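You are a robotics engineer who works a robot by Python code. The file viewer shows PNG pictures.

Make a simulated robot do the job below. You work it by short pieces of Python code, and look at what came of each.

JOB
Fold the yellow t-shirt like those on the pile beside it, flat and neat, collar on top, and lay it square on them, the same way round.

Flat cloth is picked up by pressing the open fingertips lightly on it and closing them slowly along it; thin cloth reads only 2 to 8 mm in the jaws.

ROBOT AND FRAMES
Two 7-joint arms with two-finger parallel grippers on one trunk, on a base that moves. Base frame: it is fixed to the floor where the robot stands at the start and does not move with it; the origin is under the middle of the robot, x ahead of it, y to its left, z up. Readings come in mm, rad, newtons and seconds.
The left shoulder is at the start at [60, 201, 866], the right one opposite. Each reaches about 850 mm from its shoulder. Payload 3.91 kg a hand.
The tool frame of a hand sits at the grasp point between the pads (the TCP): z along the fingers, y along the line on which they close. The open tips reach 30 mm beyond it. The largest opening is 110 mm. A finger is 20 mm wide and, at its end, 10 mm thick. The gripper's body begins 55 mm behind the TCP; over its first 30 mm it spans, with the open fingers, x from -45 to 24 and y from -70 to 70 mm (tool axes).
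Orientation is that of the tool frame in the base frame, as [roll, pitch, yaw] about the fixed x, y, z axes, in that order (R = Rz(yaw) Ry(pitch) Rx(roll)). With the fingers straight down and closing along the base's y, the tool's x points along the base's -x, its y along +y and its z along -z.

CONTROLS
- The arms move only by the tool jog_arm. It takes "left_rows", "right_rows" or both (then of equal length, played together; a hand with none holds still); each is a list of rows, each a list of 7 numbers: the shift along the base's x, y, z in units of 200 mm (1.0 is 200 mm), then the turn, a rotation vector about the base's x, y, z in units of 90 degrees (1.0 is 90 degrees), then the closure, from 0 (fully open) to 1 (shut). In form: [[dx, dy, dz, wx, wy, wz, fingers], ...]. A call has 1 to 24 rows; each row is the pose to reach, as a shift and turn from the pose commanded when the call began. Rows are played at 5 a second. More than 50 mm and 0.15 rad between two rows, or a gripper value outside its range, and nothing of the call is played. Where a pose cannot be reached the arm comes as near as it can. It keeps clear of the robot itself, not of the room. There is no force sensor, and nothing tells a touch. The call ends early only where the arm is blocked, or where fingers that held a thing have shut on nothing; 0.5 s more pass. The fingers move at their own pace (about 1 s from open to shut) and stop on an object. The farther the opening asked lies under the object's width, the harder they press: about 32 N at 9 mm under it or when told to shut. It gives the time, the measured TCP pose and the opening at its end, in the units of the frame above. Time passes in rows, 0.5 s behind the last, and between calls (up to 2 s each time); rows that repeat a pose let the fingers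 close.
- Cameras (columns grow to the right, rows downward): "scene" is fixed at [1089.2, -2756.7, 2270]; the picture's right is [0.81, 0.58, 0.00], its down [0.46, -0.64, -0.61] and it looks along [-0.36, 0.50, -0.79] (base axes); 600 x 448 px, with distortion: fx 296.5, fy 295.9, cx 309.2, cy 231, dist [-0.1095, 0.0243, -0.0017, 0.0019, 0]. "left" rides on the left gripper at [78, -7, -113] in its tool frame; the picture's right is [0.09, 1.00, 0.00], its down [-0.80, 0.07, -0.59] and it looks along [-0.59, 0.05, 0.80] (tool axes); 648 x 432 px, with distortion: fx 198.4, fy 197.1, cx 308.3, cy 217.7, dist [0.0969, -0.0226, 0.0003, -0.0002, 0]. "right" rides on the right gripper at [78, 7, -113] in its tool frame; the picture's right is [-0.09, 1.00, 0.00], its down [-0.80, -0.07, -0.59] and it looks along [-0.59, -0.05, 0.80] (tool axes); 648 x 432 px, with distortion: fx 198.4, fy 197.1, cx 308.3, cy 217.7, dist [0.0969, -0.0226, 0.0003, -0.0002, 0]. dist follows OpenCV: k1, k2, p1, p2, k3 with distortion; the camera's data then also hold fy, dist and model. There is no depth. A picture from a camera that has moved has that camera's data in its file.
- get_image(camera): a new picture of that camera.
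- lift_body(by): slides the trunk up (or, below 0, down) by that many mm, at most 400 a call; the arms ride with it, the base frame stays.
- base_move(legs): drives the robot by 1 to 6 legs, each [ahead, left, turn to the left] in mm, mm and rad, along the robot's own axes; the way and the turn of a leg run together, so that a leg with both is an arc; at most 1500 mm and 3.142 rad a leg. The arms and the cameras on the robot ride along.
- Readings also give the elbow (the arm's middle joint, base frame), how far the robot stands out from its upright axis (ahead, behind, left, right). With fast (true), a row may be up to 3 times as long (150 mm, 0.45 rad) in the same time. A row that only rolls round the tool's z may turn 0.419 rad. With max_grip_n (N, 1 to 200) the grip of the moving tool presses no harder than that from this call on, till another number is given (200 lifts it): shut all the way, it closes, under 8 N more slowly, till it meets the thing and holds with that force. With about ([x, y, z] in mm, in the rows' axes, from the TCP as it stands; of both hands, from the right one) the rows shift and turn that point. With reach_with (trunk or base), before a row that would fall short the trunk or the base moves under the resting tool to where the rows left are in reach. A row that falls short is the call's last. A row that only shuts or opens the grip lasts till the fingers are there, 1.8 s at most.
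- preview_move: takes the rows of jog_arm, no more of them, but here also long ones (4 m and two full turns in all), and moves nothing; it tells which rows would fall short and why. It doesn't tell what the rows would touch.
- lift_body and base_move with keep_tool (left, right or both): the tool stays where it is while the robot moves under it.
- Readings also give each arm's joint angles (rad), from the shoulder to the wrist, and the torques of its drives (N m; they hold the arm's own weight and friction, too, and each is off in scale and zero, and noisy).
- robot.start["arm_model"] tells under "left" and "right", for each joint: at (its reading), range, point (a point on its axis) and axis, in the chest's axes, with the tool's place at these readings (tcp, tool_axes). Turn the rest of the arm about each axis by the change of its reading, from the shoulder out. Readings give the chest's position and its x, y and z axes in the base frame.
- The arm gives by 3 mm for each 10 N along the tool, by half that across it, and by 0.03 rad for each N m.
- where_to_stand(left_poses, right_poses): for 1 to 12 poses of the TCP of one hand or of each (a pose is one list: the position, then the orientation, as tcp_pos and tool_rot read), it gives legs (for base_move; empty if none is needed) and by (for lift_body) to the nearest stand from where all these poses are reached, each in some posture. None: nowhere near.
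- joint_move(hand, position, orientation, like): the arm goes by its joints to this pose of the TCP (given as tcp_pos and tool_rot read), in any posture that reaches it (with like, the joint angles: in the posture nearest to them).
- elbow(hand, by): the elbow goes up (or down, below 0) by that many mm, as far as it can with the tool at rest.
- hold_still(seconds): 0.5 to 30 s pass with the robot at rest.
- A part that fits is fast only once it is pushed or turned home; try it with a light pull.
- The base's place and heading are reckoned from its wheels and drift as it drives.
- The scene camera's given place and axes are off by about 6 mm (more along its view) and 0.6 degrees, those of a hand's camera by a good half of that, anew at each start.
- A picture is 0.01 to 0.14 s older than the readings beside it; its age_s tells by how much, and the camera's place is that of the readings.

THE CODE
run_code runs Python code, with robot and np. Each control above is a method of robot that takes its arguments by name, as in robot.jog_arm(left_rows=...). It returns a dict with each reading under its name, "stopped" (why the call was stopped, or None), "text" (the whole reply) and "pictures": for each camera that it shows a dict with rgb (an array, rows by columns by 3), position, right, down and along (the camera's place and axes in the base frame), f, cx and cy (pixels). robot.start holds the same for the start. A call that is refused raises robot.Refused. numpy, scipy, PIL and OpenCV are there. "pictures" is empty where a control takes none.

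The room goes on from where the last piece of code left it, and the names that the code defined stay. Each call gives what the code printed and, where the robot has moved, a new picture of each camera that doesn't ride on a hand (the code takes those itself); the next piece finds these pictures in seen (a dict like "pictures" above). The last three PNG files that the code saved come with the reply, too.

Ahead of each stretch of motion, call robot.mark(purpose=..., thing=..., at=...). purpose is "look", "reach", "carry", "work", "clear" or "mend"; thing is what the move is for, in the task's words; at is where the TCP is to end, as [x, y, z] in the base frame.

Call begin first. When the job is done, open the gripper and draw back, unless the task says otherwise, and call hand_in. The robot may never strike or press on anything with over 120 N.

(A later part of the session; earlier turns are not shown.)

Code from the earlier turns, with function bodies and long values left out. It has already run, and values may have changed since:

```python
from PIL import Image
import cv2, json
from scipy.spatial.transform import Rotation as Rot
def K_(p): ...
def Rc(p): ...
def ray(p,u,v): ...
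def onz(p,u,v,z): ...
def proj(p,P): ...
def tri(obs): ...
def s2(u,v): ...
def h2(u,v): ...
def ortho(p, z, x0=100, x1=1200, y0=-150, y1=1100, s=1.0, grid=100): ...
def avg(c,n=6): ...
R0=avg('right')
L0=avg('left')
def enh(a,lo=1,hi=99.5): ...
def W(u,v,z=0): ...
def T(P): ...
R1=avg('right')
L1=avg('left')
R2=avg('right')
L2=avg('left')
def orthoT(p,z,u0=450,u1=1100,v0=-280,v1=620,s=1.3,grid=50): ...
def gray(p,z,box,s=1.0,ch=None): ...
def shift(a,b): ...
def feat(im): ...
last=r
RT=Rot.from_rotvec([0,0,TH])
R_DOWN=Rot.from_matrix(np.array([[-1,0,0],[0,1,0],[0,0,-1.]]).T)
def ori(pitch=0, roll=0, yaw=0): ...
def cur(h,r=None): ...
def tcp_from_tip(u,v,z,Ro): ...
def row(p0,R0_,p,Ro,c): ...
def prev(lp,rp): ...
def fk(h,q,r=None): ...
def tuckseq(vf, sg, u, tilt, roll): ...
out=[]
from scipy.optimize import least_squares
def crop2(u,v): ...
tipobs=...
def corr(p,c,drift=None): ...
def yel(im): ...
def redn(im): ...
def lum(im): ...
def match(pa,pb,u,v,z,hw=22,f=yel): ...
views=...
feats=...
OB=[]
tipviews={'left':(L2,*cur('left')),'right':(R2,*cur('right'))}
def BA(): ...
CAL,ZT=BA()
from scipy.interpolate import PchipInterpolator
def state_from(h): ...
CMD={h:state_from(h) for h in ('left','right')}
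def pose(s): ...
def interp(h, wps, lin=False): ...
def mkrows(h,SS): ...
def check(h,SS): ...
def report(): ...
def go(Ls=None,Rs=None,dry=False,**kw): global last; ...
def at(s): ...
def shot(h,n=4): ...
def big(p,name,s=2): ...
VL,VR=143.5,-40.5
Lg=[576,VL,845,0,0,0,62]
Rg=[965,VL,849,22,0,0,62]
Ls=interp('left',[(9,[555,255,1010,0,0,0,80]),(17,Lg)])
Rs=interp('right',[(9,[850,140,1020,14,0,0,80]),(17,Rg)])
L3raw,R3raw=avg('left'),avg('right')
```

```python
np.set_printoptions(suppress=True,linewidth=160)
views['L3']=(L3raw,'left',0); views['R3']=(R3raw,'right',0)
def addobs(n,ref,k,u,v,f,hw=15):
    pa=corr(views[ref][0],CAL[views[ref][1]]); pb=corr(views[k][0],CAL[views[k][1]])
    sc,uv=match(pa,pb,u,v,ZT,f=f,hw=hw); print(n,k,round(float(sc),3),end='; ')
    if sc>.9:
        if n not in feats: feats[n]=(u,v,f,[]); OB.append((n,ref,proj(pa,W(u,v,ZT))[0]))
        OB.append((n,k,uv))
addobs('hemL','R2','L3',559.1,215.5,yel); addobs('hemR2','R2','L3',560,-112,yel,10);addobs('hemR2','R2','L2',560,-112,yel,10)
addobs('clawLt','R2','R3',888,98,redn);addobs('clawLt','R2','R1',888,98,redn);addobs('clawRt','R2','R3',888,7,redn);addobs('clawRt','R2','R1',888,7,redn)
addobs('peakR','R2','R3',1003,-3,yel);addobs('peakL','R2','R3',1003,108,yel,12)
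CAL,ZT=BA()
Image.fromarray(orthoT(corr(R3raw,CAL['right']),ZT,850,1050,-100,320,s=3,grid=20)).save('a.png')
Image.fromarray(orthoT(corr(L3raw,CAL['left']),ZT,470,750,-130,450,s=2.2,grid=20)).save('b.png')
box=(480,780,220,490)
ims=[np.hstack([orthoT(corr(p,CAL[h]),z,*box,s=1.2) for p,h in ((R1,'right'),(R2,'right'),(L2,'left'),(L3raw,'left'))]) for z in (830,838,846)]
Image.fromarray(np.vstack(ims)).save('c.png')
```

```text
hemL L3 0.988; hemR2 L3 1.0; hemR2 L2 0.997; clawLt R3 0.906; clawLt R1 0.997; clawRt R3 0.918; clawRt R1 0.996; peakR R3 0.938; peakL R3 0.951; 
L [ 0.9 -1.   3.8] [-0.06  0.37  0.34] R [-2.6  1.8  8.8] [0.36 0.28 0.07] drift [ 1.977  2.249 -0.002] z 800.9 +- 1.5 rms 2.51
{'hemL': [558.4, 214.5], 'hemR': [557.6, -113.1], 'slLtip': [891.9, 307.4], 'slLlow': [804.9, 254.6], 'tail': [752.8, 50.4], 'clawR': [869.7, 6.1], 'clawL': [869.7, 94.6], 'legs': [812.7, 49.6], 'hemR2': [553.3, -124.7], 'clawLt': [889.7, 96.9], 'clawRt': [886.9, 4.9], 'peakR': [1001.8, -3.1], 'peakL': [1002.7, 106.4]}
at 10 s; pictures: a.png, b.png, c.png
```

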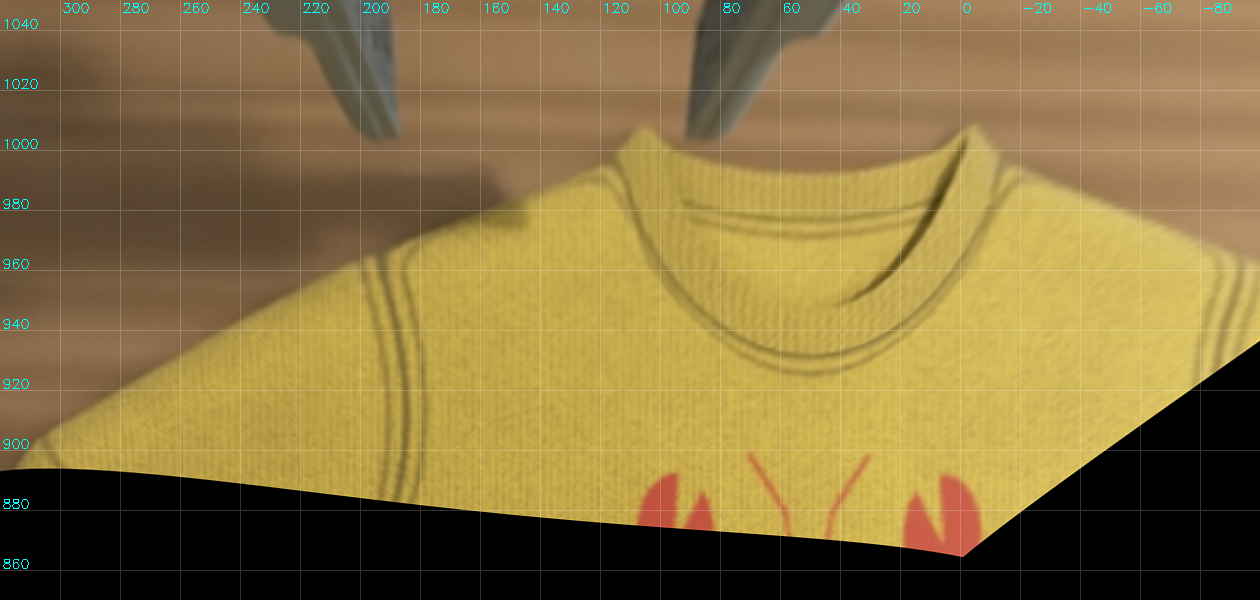

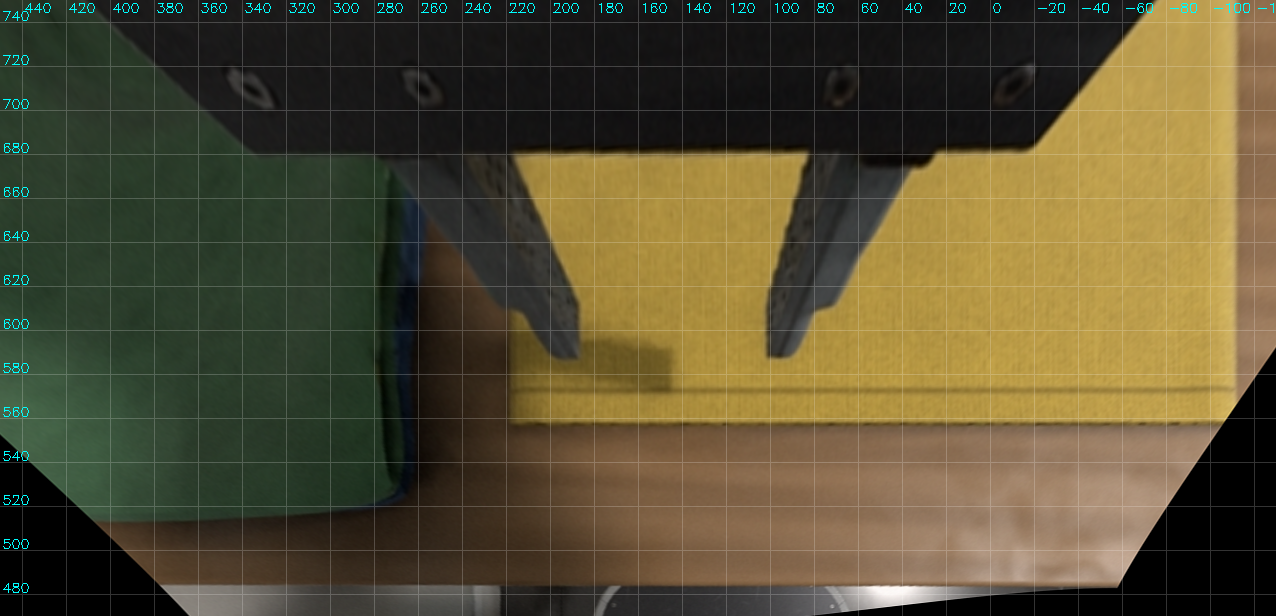

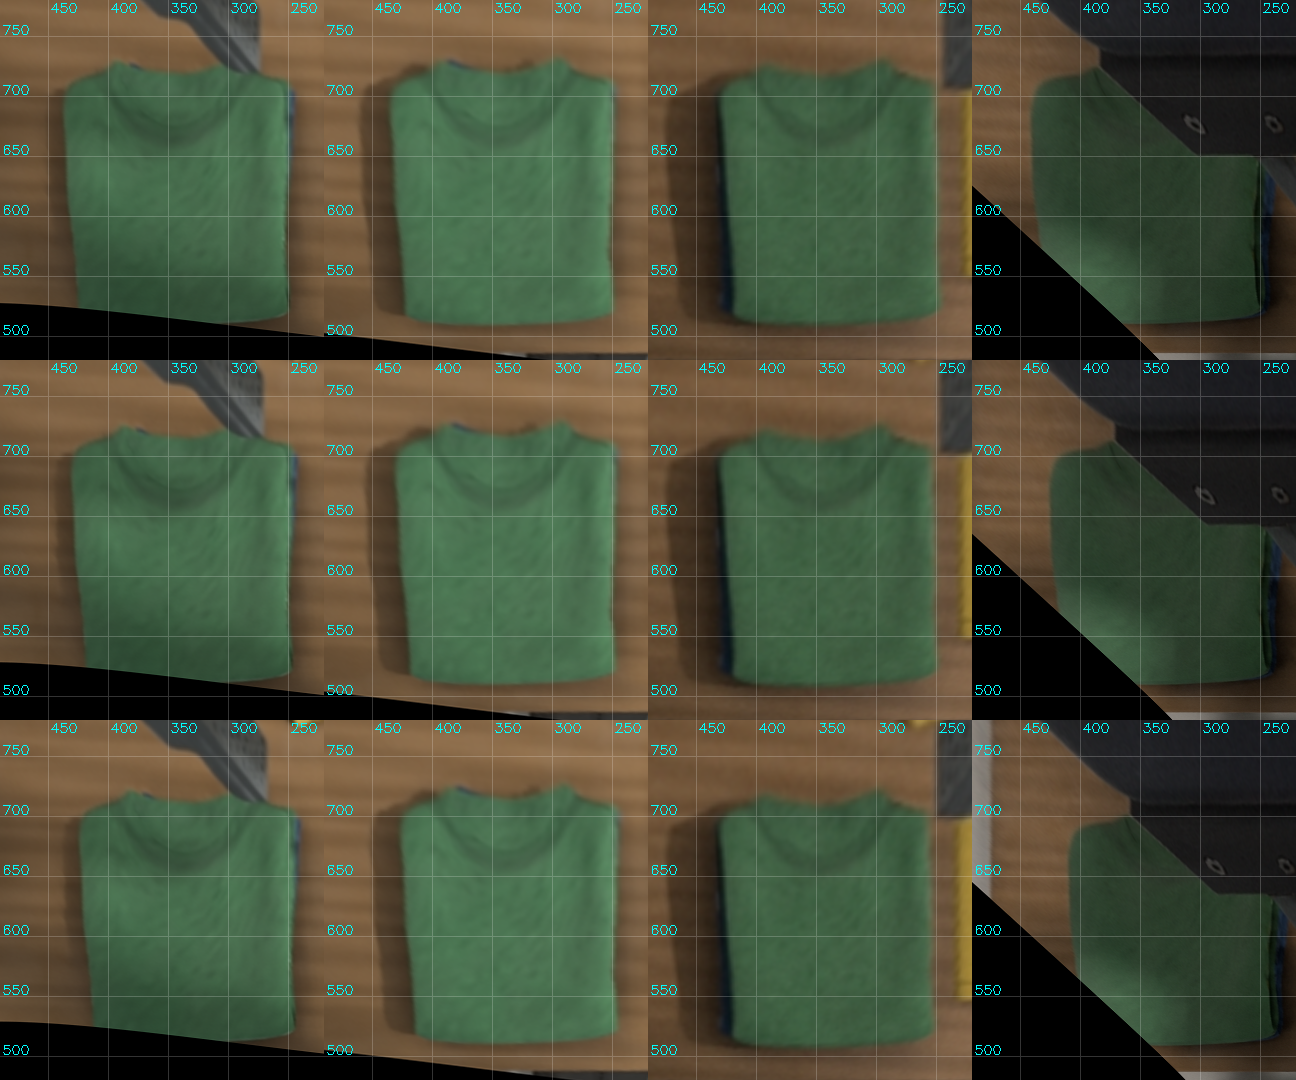

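```python
OB[:]=[o for o in OB if o[0]!='hemR2']; feats.pop('hemR2')
CAL,ZT=BA()
VL=143.0
Lg=[577,VL+1,795.5,0,0,0,62]; Rg=[965,VL+1,799.3,22,0,0,62]
Lm=list(Lg);Lm[2]+=8;Rm=list(Rg);Rm[2]+=8
robot.mark(purpose="reach",thing="yellow t-shirt, left side at hem and shoulder",at=at(Rg))
go(interp('left',[(3,Lm),(6,Lg)]),interp('right',[(3,Rm),(6,Rg)]))
big(avg('left',2),'a.png');big(avg('right',2),'b.png')
```

```text
L [-0.1 -1.5  3. ] [0.14 0.13 0.18] R [-2.   1.  10.9] [0.47 0.22 0.03] drift [ 0.849  2.595 -0.002] z 798.9 +- 1.0 rms 0.74
{'hemL': [559.5, 215.6], 'hemR': [559.1, -111.7], 'slLtip': [894.3, 309.0], 'slLlow': [806.8, 256.0], 'tail': [754.3, 51.1], 'clawR': [871.6, 7.1], 'clawL': [871.5, 95.7], 'legs': [814.4, 50.4], 'clawLt': [891.5, 97.6], 'clawRt': [888.7, 5.5], 'peakR': [1003.9, -2.6], 'peakL': [1004.9, 107.0]}
{'left': (np.float64(19.0), 0.0), 'right': (np.float64(19.1), 0.0)} every row is in reach
left is [575.4 143.  802.3  -0.2   0.    0.1  60.3] err [-1.6 -1.   6.8 -0.2  0.   0.1] elbow [ 409.   79. 1294.] tq [-1.69, 7.91, 0.25, -0.4, 0.21, -0.16, -0.07]
right is [964.  142.5 805.9  22.4   0.   -0.   61.2] err [-1.  -1.5  6.6  0.4  0.  -0. ] elbow [ 621.  -14. 1120.] tq [-7.17, -12.56, 1.18, -3.17, 0.43, -0.04, -0.17]
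t 11.5 stopped None chest z 1045.6
at 12 s; pictures: scene, a.png, b.png
```

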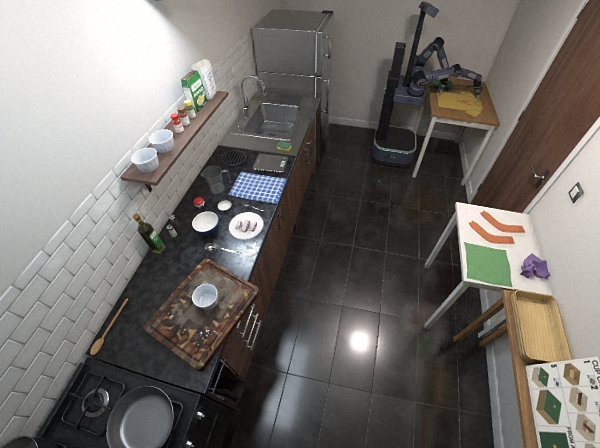

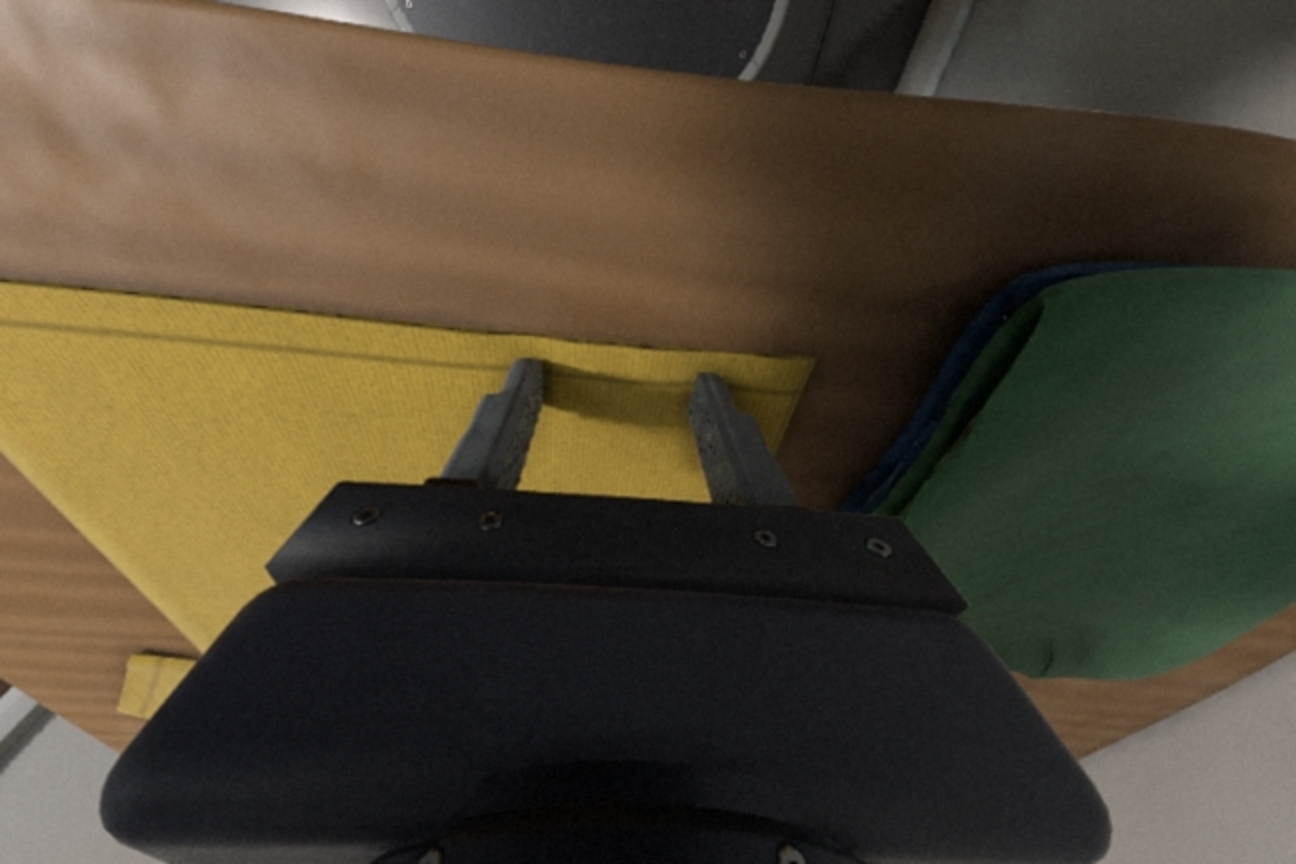

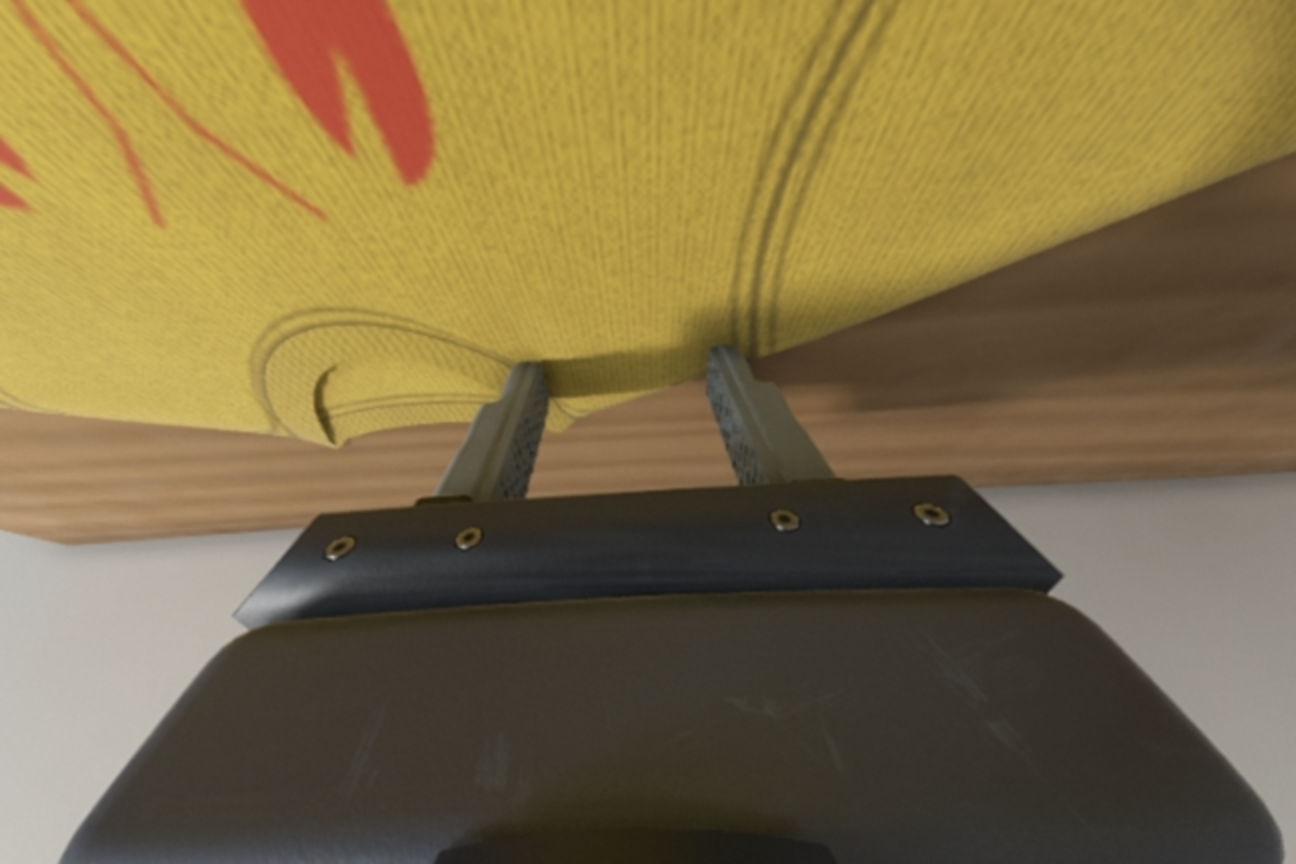

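```python
robot.mark(purpose="work",thing="yellow t-shirt: pinch the left fold line",at=at([965,VL-26,802,22,0,0,0]))
def pinch(h,z,du,dv,n=10,hold=2):
    s0=CMD[h].copy(); w0=s0[6]; out=[]
    for k in range(1,n+hold+1):
        s=s0.copy(); s[2]=z; s[6]=max(0,w0*(1-k/n)); f=np.clip((k-.7)/(n-.7),0,1)
        s[0]+=du*f; s[1]+=dv*f; out.append(s)
    return np.array(out)
go(pinch('left',798,0,-27),pinch('right',802,0,-27))
big(avg('left',2),'a.png');big(avg('right',2),'b.png')
```

```text
{'left': (np.float64(2.9), 0.0), 'right': (np.float64(2.9), 0.0)} every row is in reach
left is [575.9 117.2 802.6   0.1   0.3   0.3   4. ] err [-1.1  0.2  4.6  0.1  0.3  0.3] elbow [ 393.   64. 1287.] tq [-2.74, 9.37, -0.73, -0.89, 0.17, 0.21, -0.03]
right is [964.2 116.8 806.1  22.4   0.2  -0.    6.8] err [-0.8 -0.2  4.1  0.4  0.2 -0. ] elbow [ 623.  -33. 1136.] tq [-6.49, -15.05, 0.57, -3.07, 0.06, 0.17, -0.2]
t 14.1 stopped None chest z 1045.6
at 14 s; pictures: scene, a.png, b.png
```

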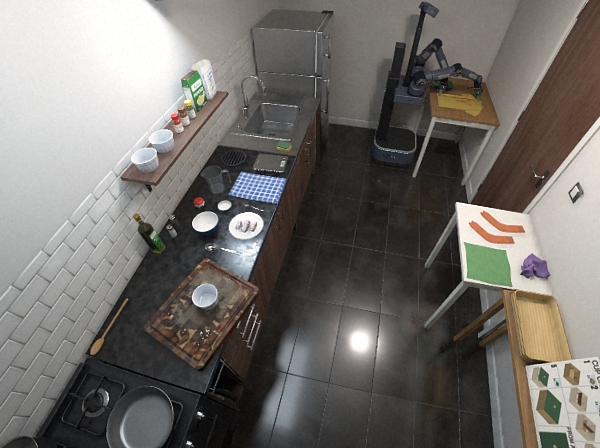

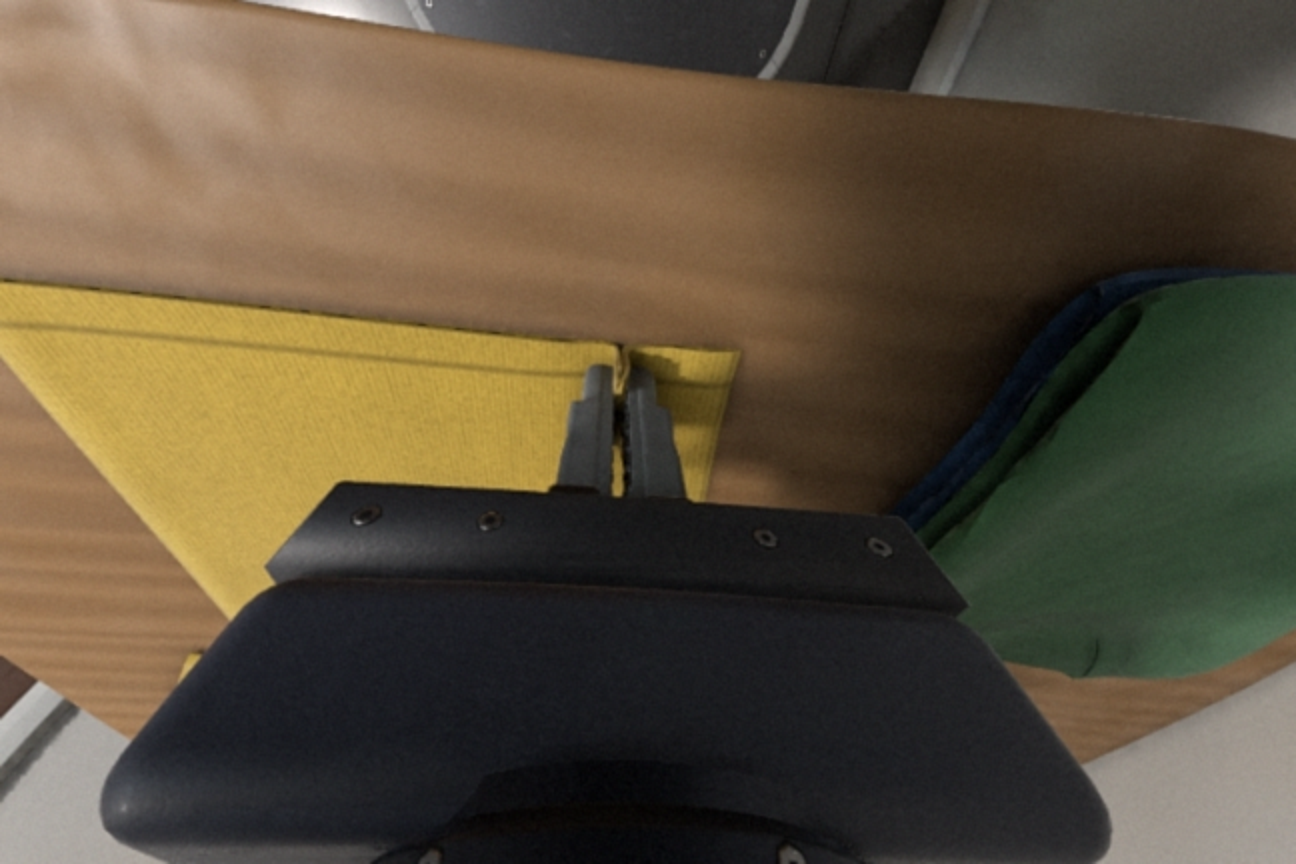

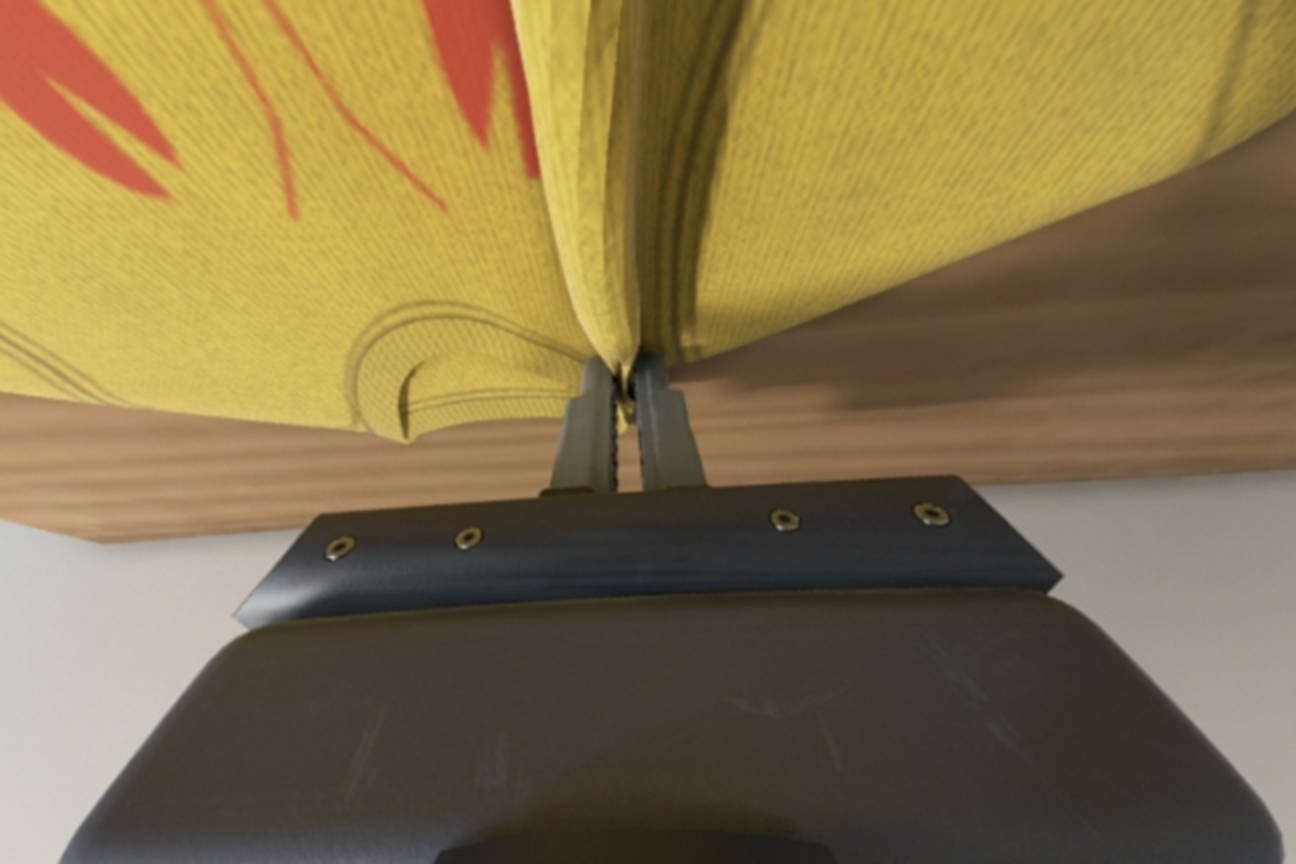

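```python
def both(wp,uL,uR,pit=22,dzR=3.8,w=0):
    # wp: (row, v, z, roll)
    return (interp('left',[(k,[uL,v,z,0,ro,0,w]) for k,v,z,ro in wp]),interp('right',[(k,[uR,v,z+dzR,pit,ro,0,w]) for k,v,z,ro in wp]))
up=[(3,106,835,0),(7,62,905,0),(12,-12,957,0)]
full=up+[(16,35,905,-10),(20,85,850,-18),(24,128,810,-20)]
go(*both(full,576,967),dry=True)
robot.mark(purpose="work",thing="yellow t-shirt: fold the left side under",at=at([967,-12,961,22,0,0,0]))
go(*both(up,576,967))
def scn(name='s.png',n=4):
    p=avg('scene',n); Image.fromarray(enh(p['rgb'][45:135,405:505],.2,99.8)).resize((1000,900),Image.BICUBIC).save(name); return p
big(avg('left',2),'a.png');big(avg('right',2),'b.png');scn();
```

```text
{'left': (np.float64(24.3), 0.058), 'right': (np.float64(24.2), 0.058)} every row is in reach
{'left': (np.float64(23.9), 0.0), 'right': (np.float64(23.9), 0.0)} every row is in reach
left is [574.9 -13.  958.8  -0.    0.3   0.2   4. ] err [-1.1 -1.   1.8 -0.   0.3  0.2] elbow [ 316.  103. 1330.] tq [-2.36, 10.86, -3.16, -3.0, -0.01, 0.1, -0.03]
right is [965.8 -12.4 962.1  22.1   0.    0.    6.8] err [-1.2 -0.4  1.3  0.1  0.   0. ] elbow [ 590. -129. 1232.] tq [-8.93, -15.27, 2.34, -4.57, 0.11, -0.26, -0.18]
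t 18.1 stopped None chest z 1045.8
at 19 s; pictures: scene, a.png, b.png, s.png
```

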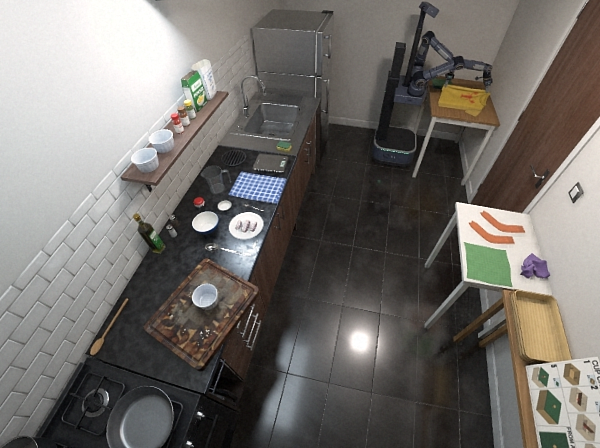

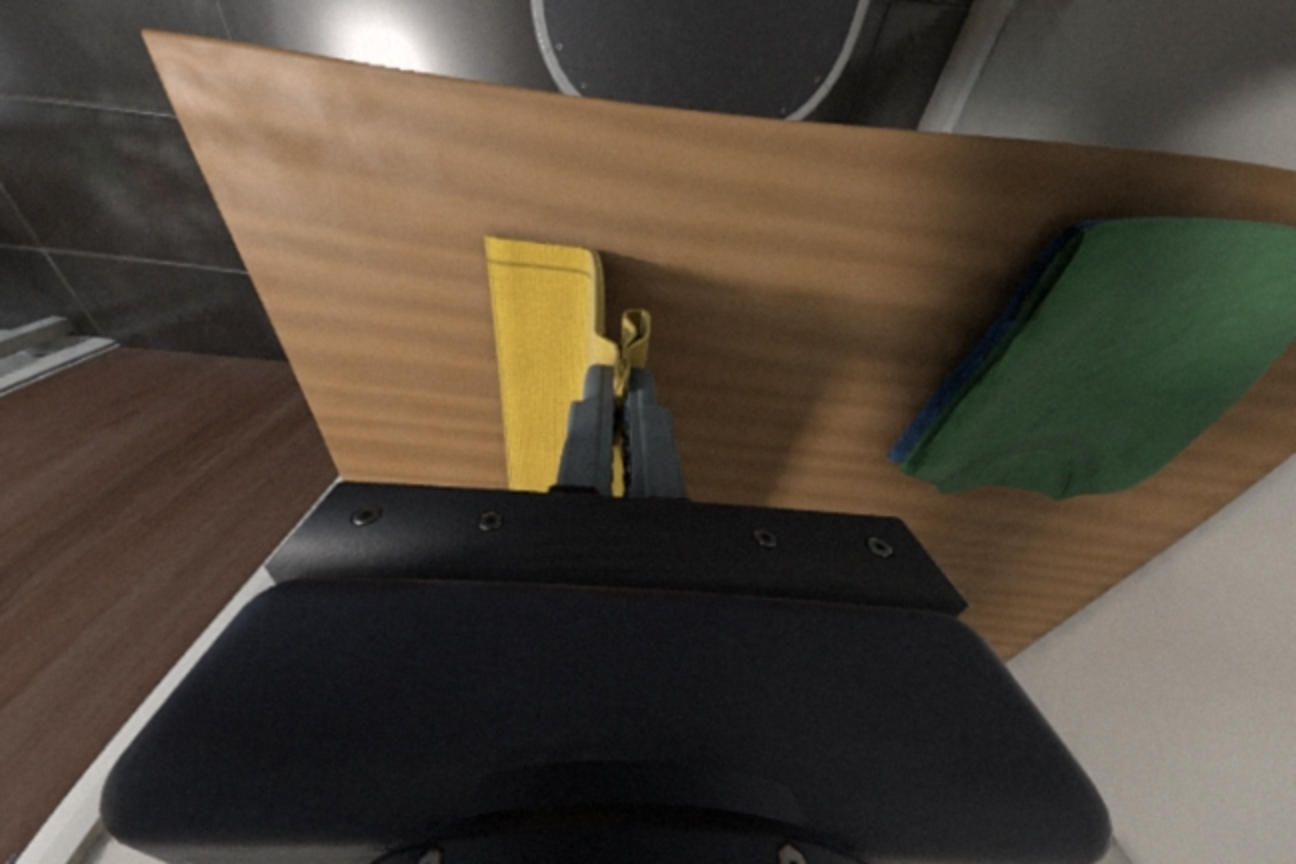

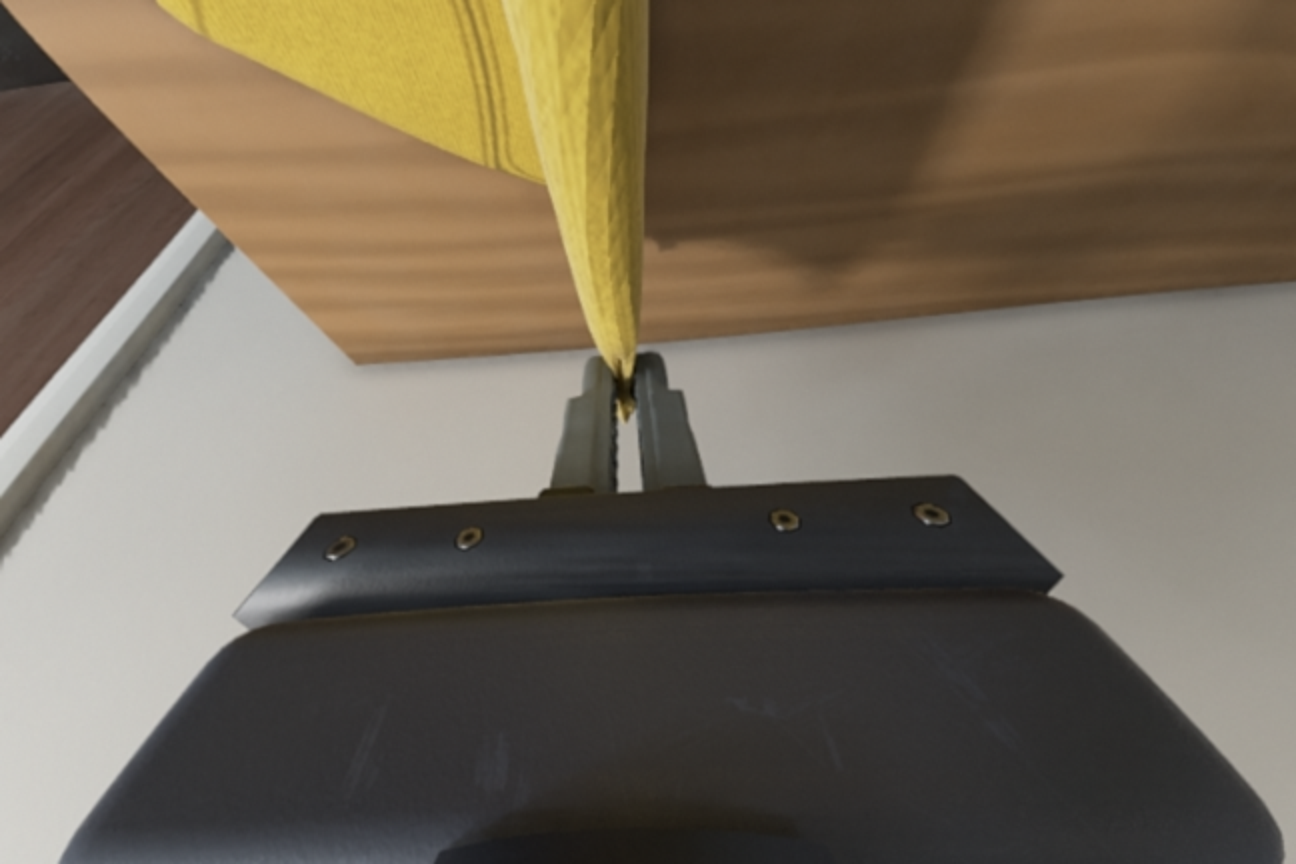

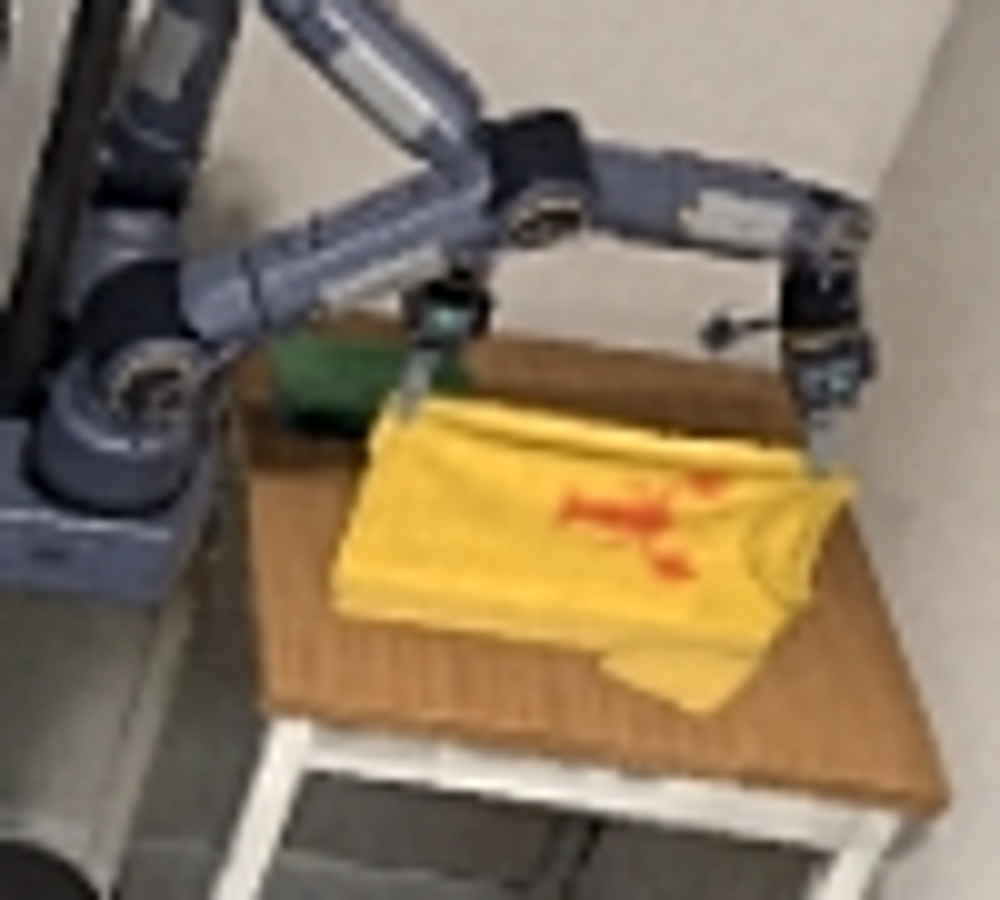

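```python
Lh=shot('left',8);Rh=shot('right',8)
Image.fromarray(enh(Lh['rgb'][105:255,230:380])).resize((1050,1050),Image.BICUBIC).save('a.png')
Image.fromarray(orthoT(Rh,801,750,1110,-260,300,s=2,grid=20)).save('b.png')
Image.fromarray(orthoT(Lh,801,470,850,-260,300,s=2,grid=20)).save('c.png')
```

```text
at 19 s; pictures: a.png, b.png, c.png
```

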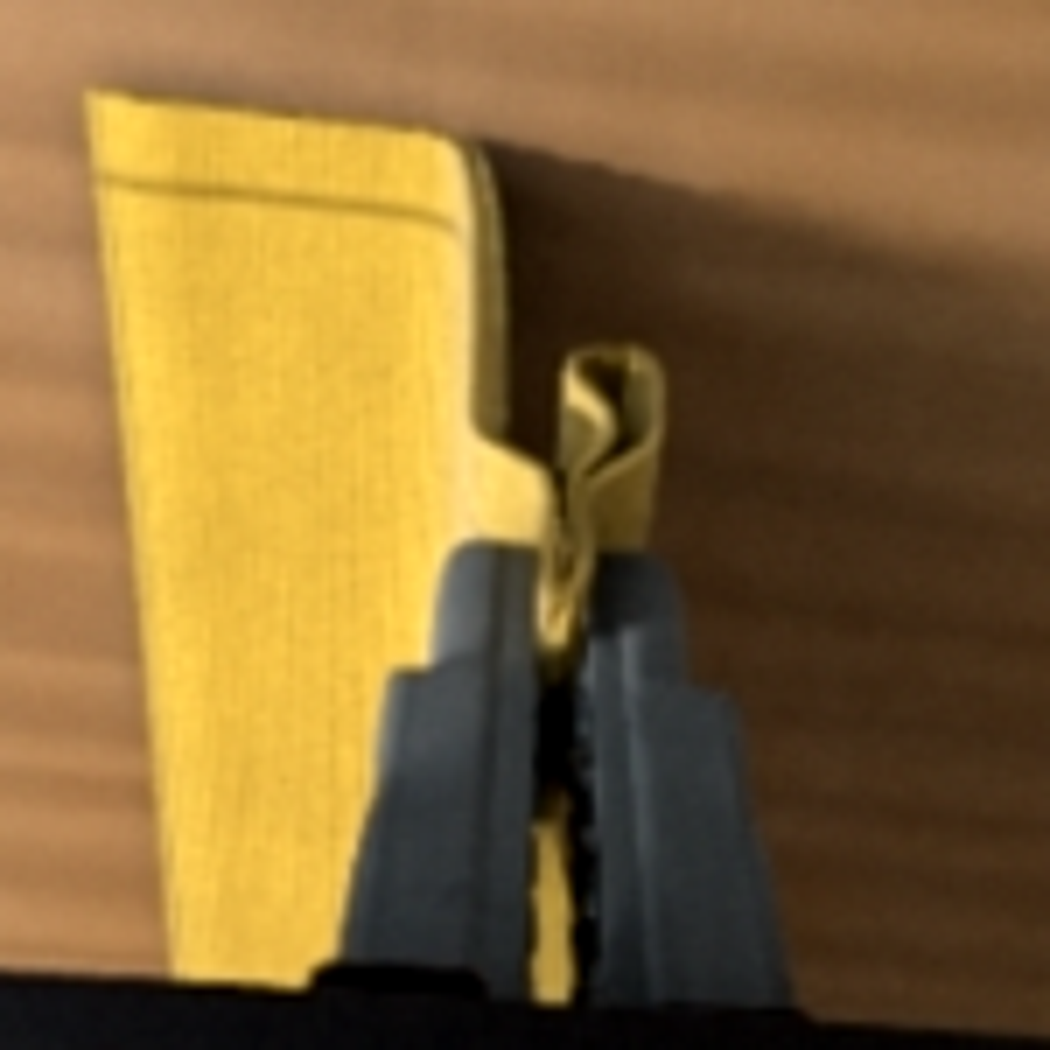

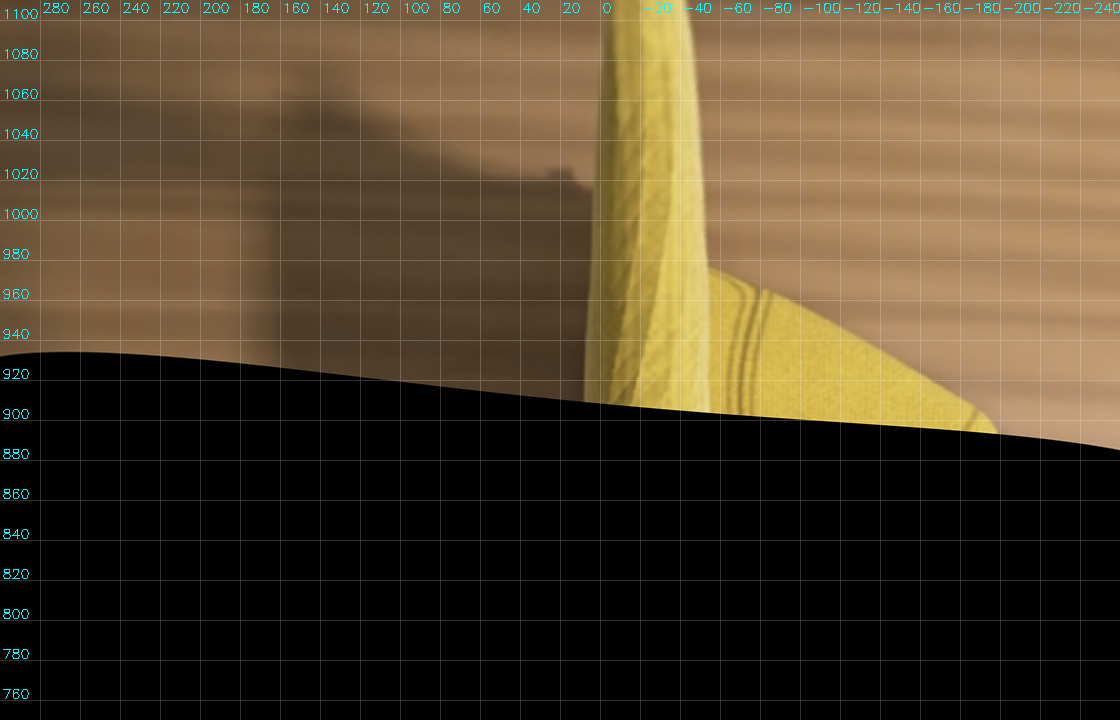

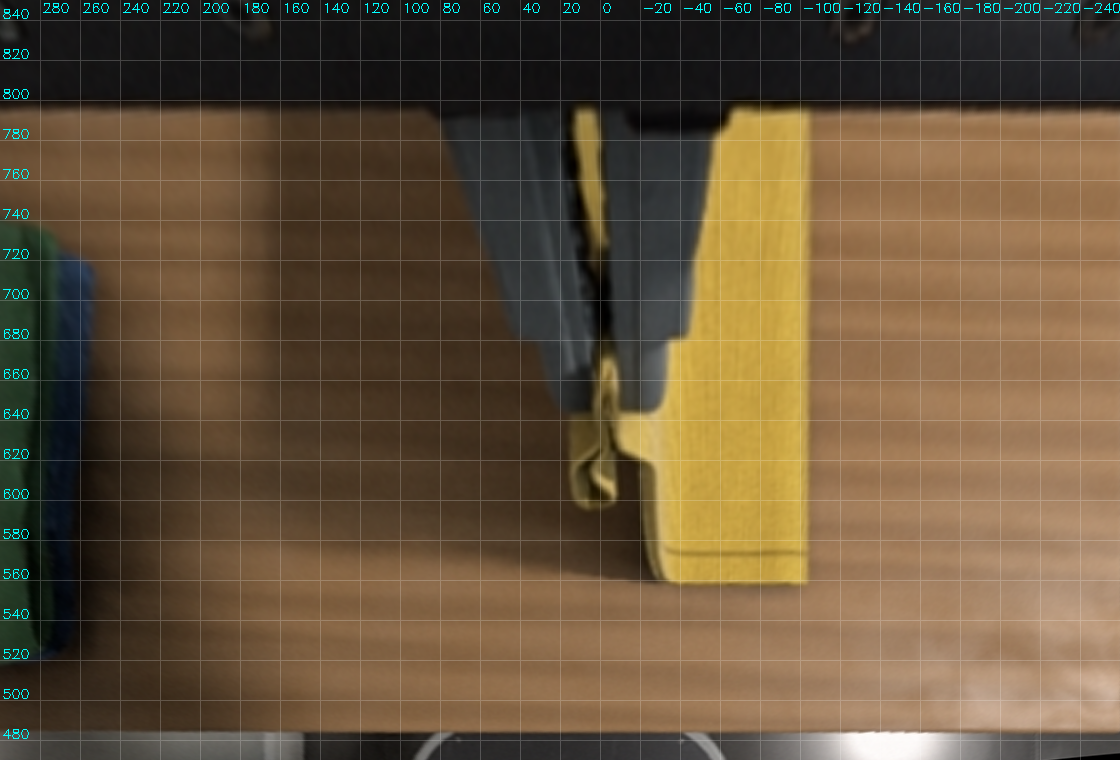

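```python
dn=[(2,-3,947,-2),(6,37,905,-12),(10,78,864,-22),(14,116,827,-28),(17,134,812,-28)]
robot.mark(purpose="work",thing="yellow t-shirt: fold the left side under",at=at([967,134,816,22,-28,0,0]))
go(*both(dn,576,967))
big(avg('left',2),'a.png');big(avg('right',2),'b.png');scn();
```

```text
{'left': (np.float64(17.5), 0.05), 'right': (np.float64(17.4), 0.05)} right hand would fall short: row 13, 14, 15, 16, 17 (row 13: joint 4 at its end (1 is at the shoulder); short by 7.0 mm and 0.017 rad; no clear posture reaches the last pose from here; it does with the base 0.0 mm ahead and 200.0 to the left; it does with the tool turned by [0.175, -0.419, 0.244] rad about the base axes; with reach_with the robot looks for a place from which the rows are in reach)
at 19 s; pictures: scene, a.png, b.png, s.png
```

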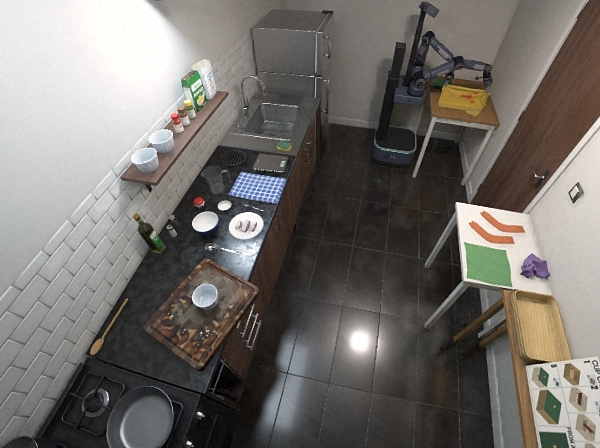

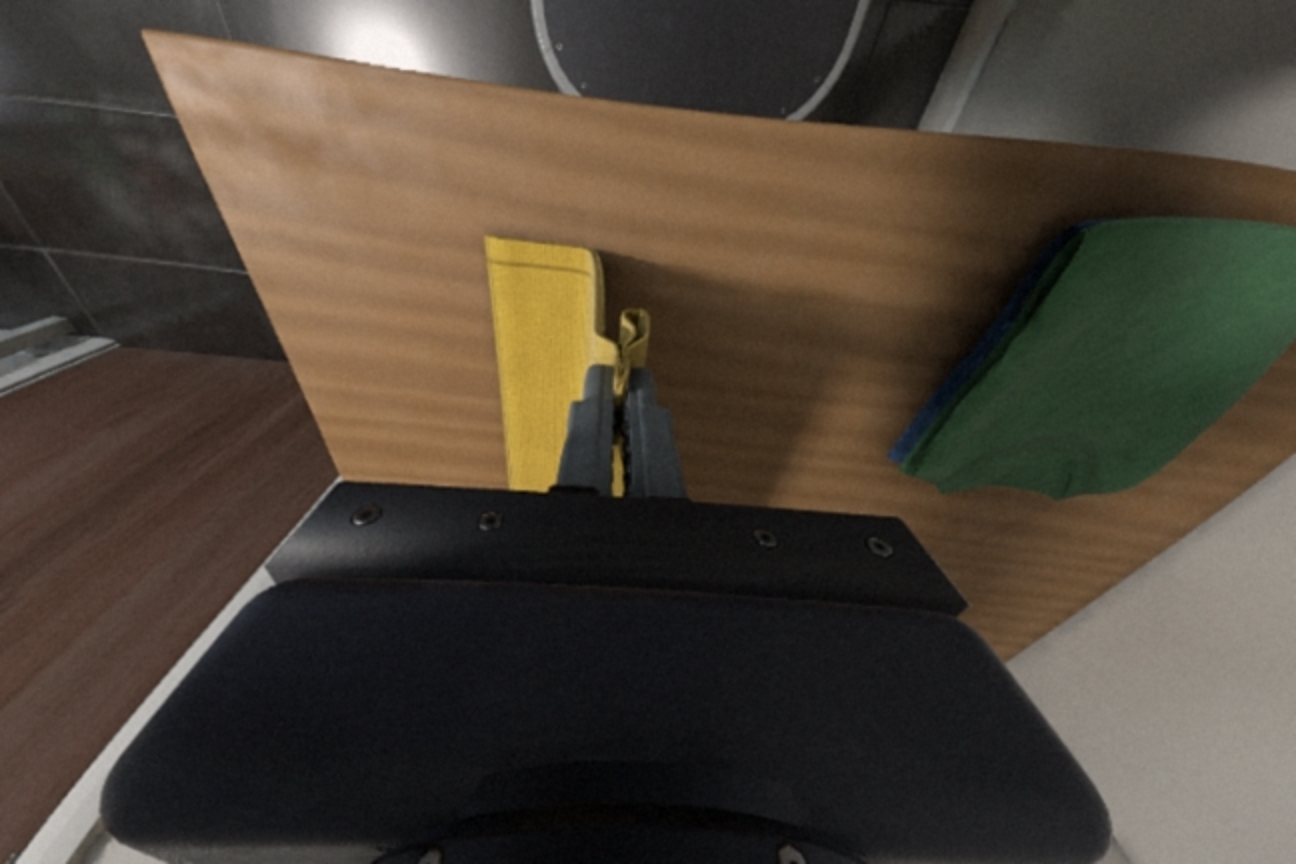

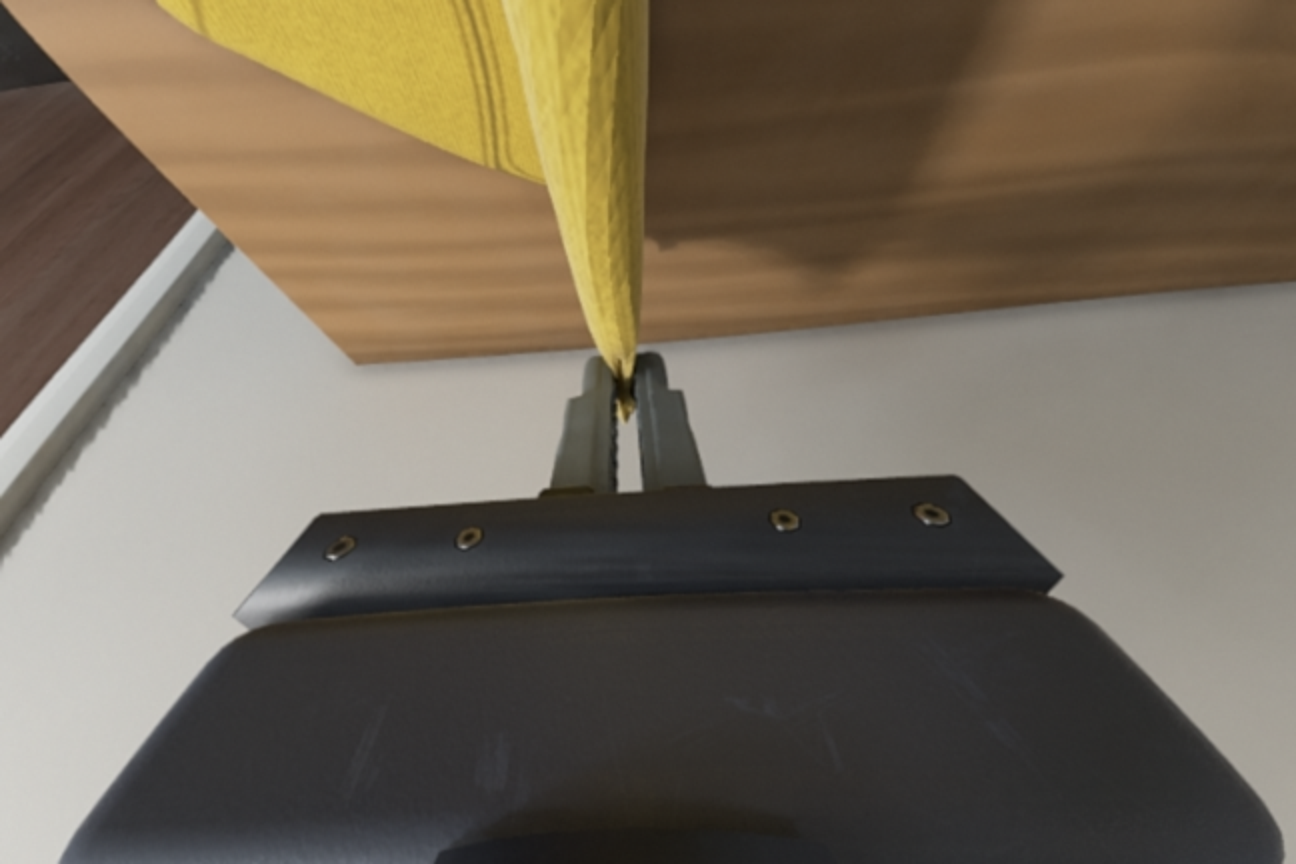

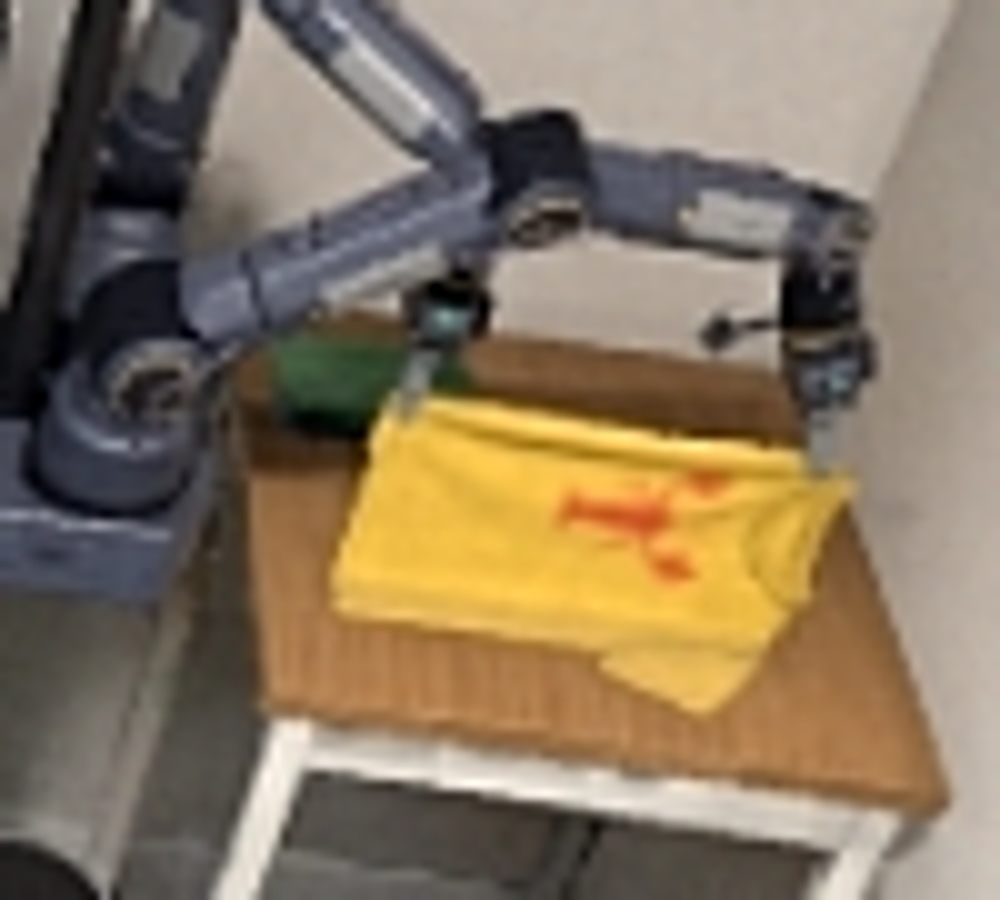

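```python
def both2(wp,uL=576,uR=967):
    # wp: (row, v, z, roll, pitchR, opening)
    return (interp('left',[(k,[uL,v,z,0,ro,0,w]) for k,v,z,ro,pi,w in wp]),
            interp('right',[(k,[uR+(pi-22)*.15,v,z+10*np.sin(np.deg2rad(pi)),pi,ro,0,w]) for k,v,z,ro,pi,w in wp]))
dn=[(2,-3,947,-2,22,0),(6,37,905,-11,24,0),(10,78,864,-20,28,0),(14,116,827,-26,31,0),(17,134,811,-27,32,0)]
ok=go(*both2(dn+[(20,138,814,-27,32,24),(23,168,828,-22,32,24)]),dry=True)
robot.mark(purpose="work",thing="yellow t-shirt: fold the left side under",at=at([968,134,816,32,-27,0,0]))
if go(*both2(dn)):
    big(avg('left',2),'a.png');big(avg('right',2),'b.png');scn();
```

```text
{'left': (np.float64(17.3), 0.044), 'right': (np.float64(17.2), 0.046)} every row is in reach
{'left': (np.float64(17.3), 0.044), 'right': (np.float64(17.2), 0.046)} every row is in reach
left is [574.4 133.7 812.7   0.  -26.8   0.1   4. ] err [-1.6 -0.3  1.7  0.   0.2  0.1] elbow [ 470.  116. 1291.] tq [-3.97, 10.06, -2.02, -0.39, -0.11, 0.43, 0.03]
right is [967.3 134.5 818.1  32.2 -26.8   0.2   6.6] err [-1.2  0.5  1.8  0.2  0.2  0.2] elbow [ 597.   53. 1093.] tq [-9.17, -17.16, -0.35, -5.32, -0.48, -0.07, -0.17]
t 22.5 stopped None chest z 1046.6
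at 23 s; pictures: scene, a.png, b.png, s.png
```

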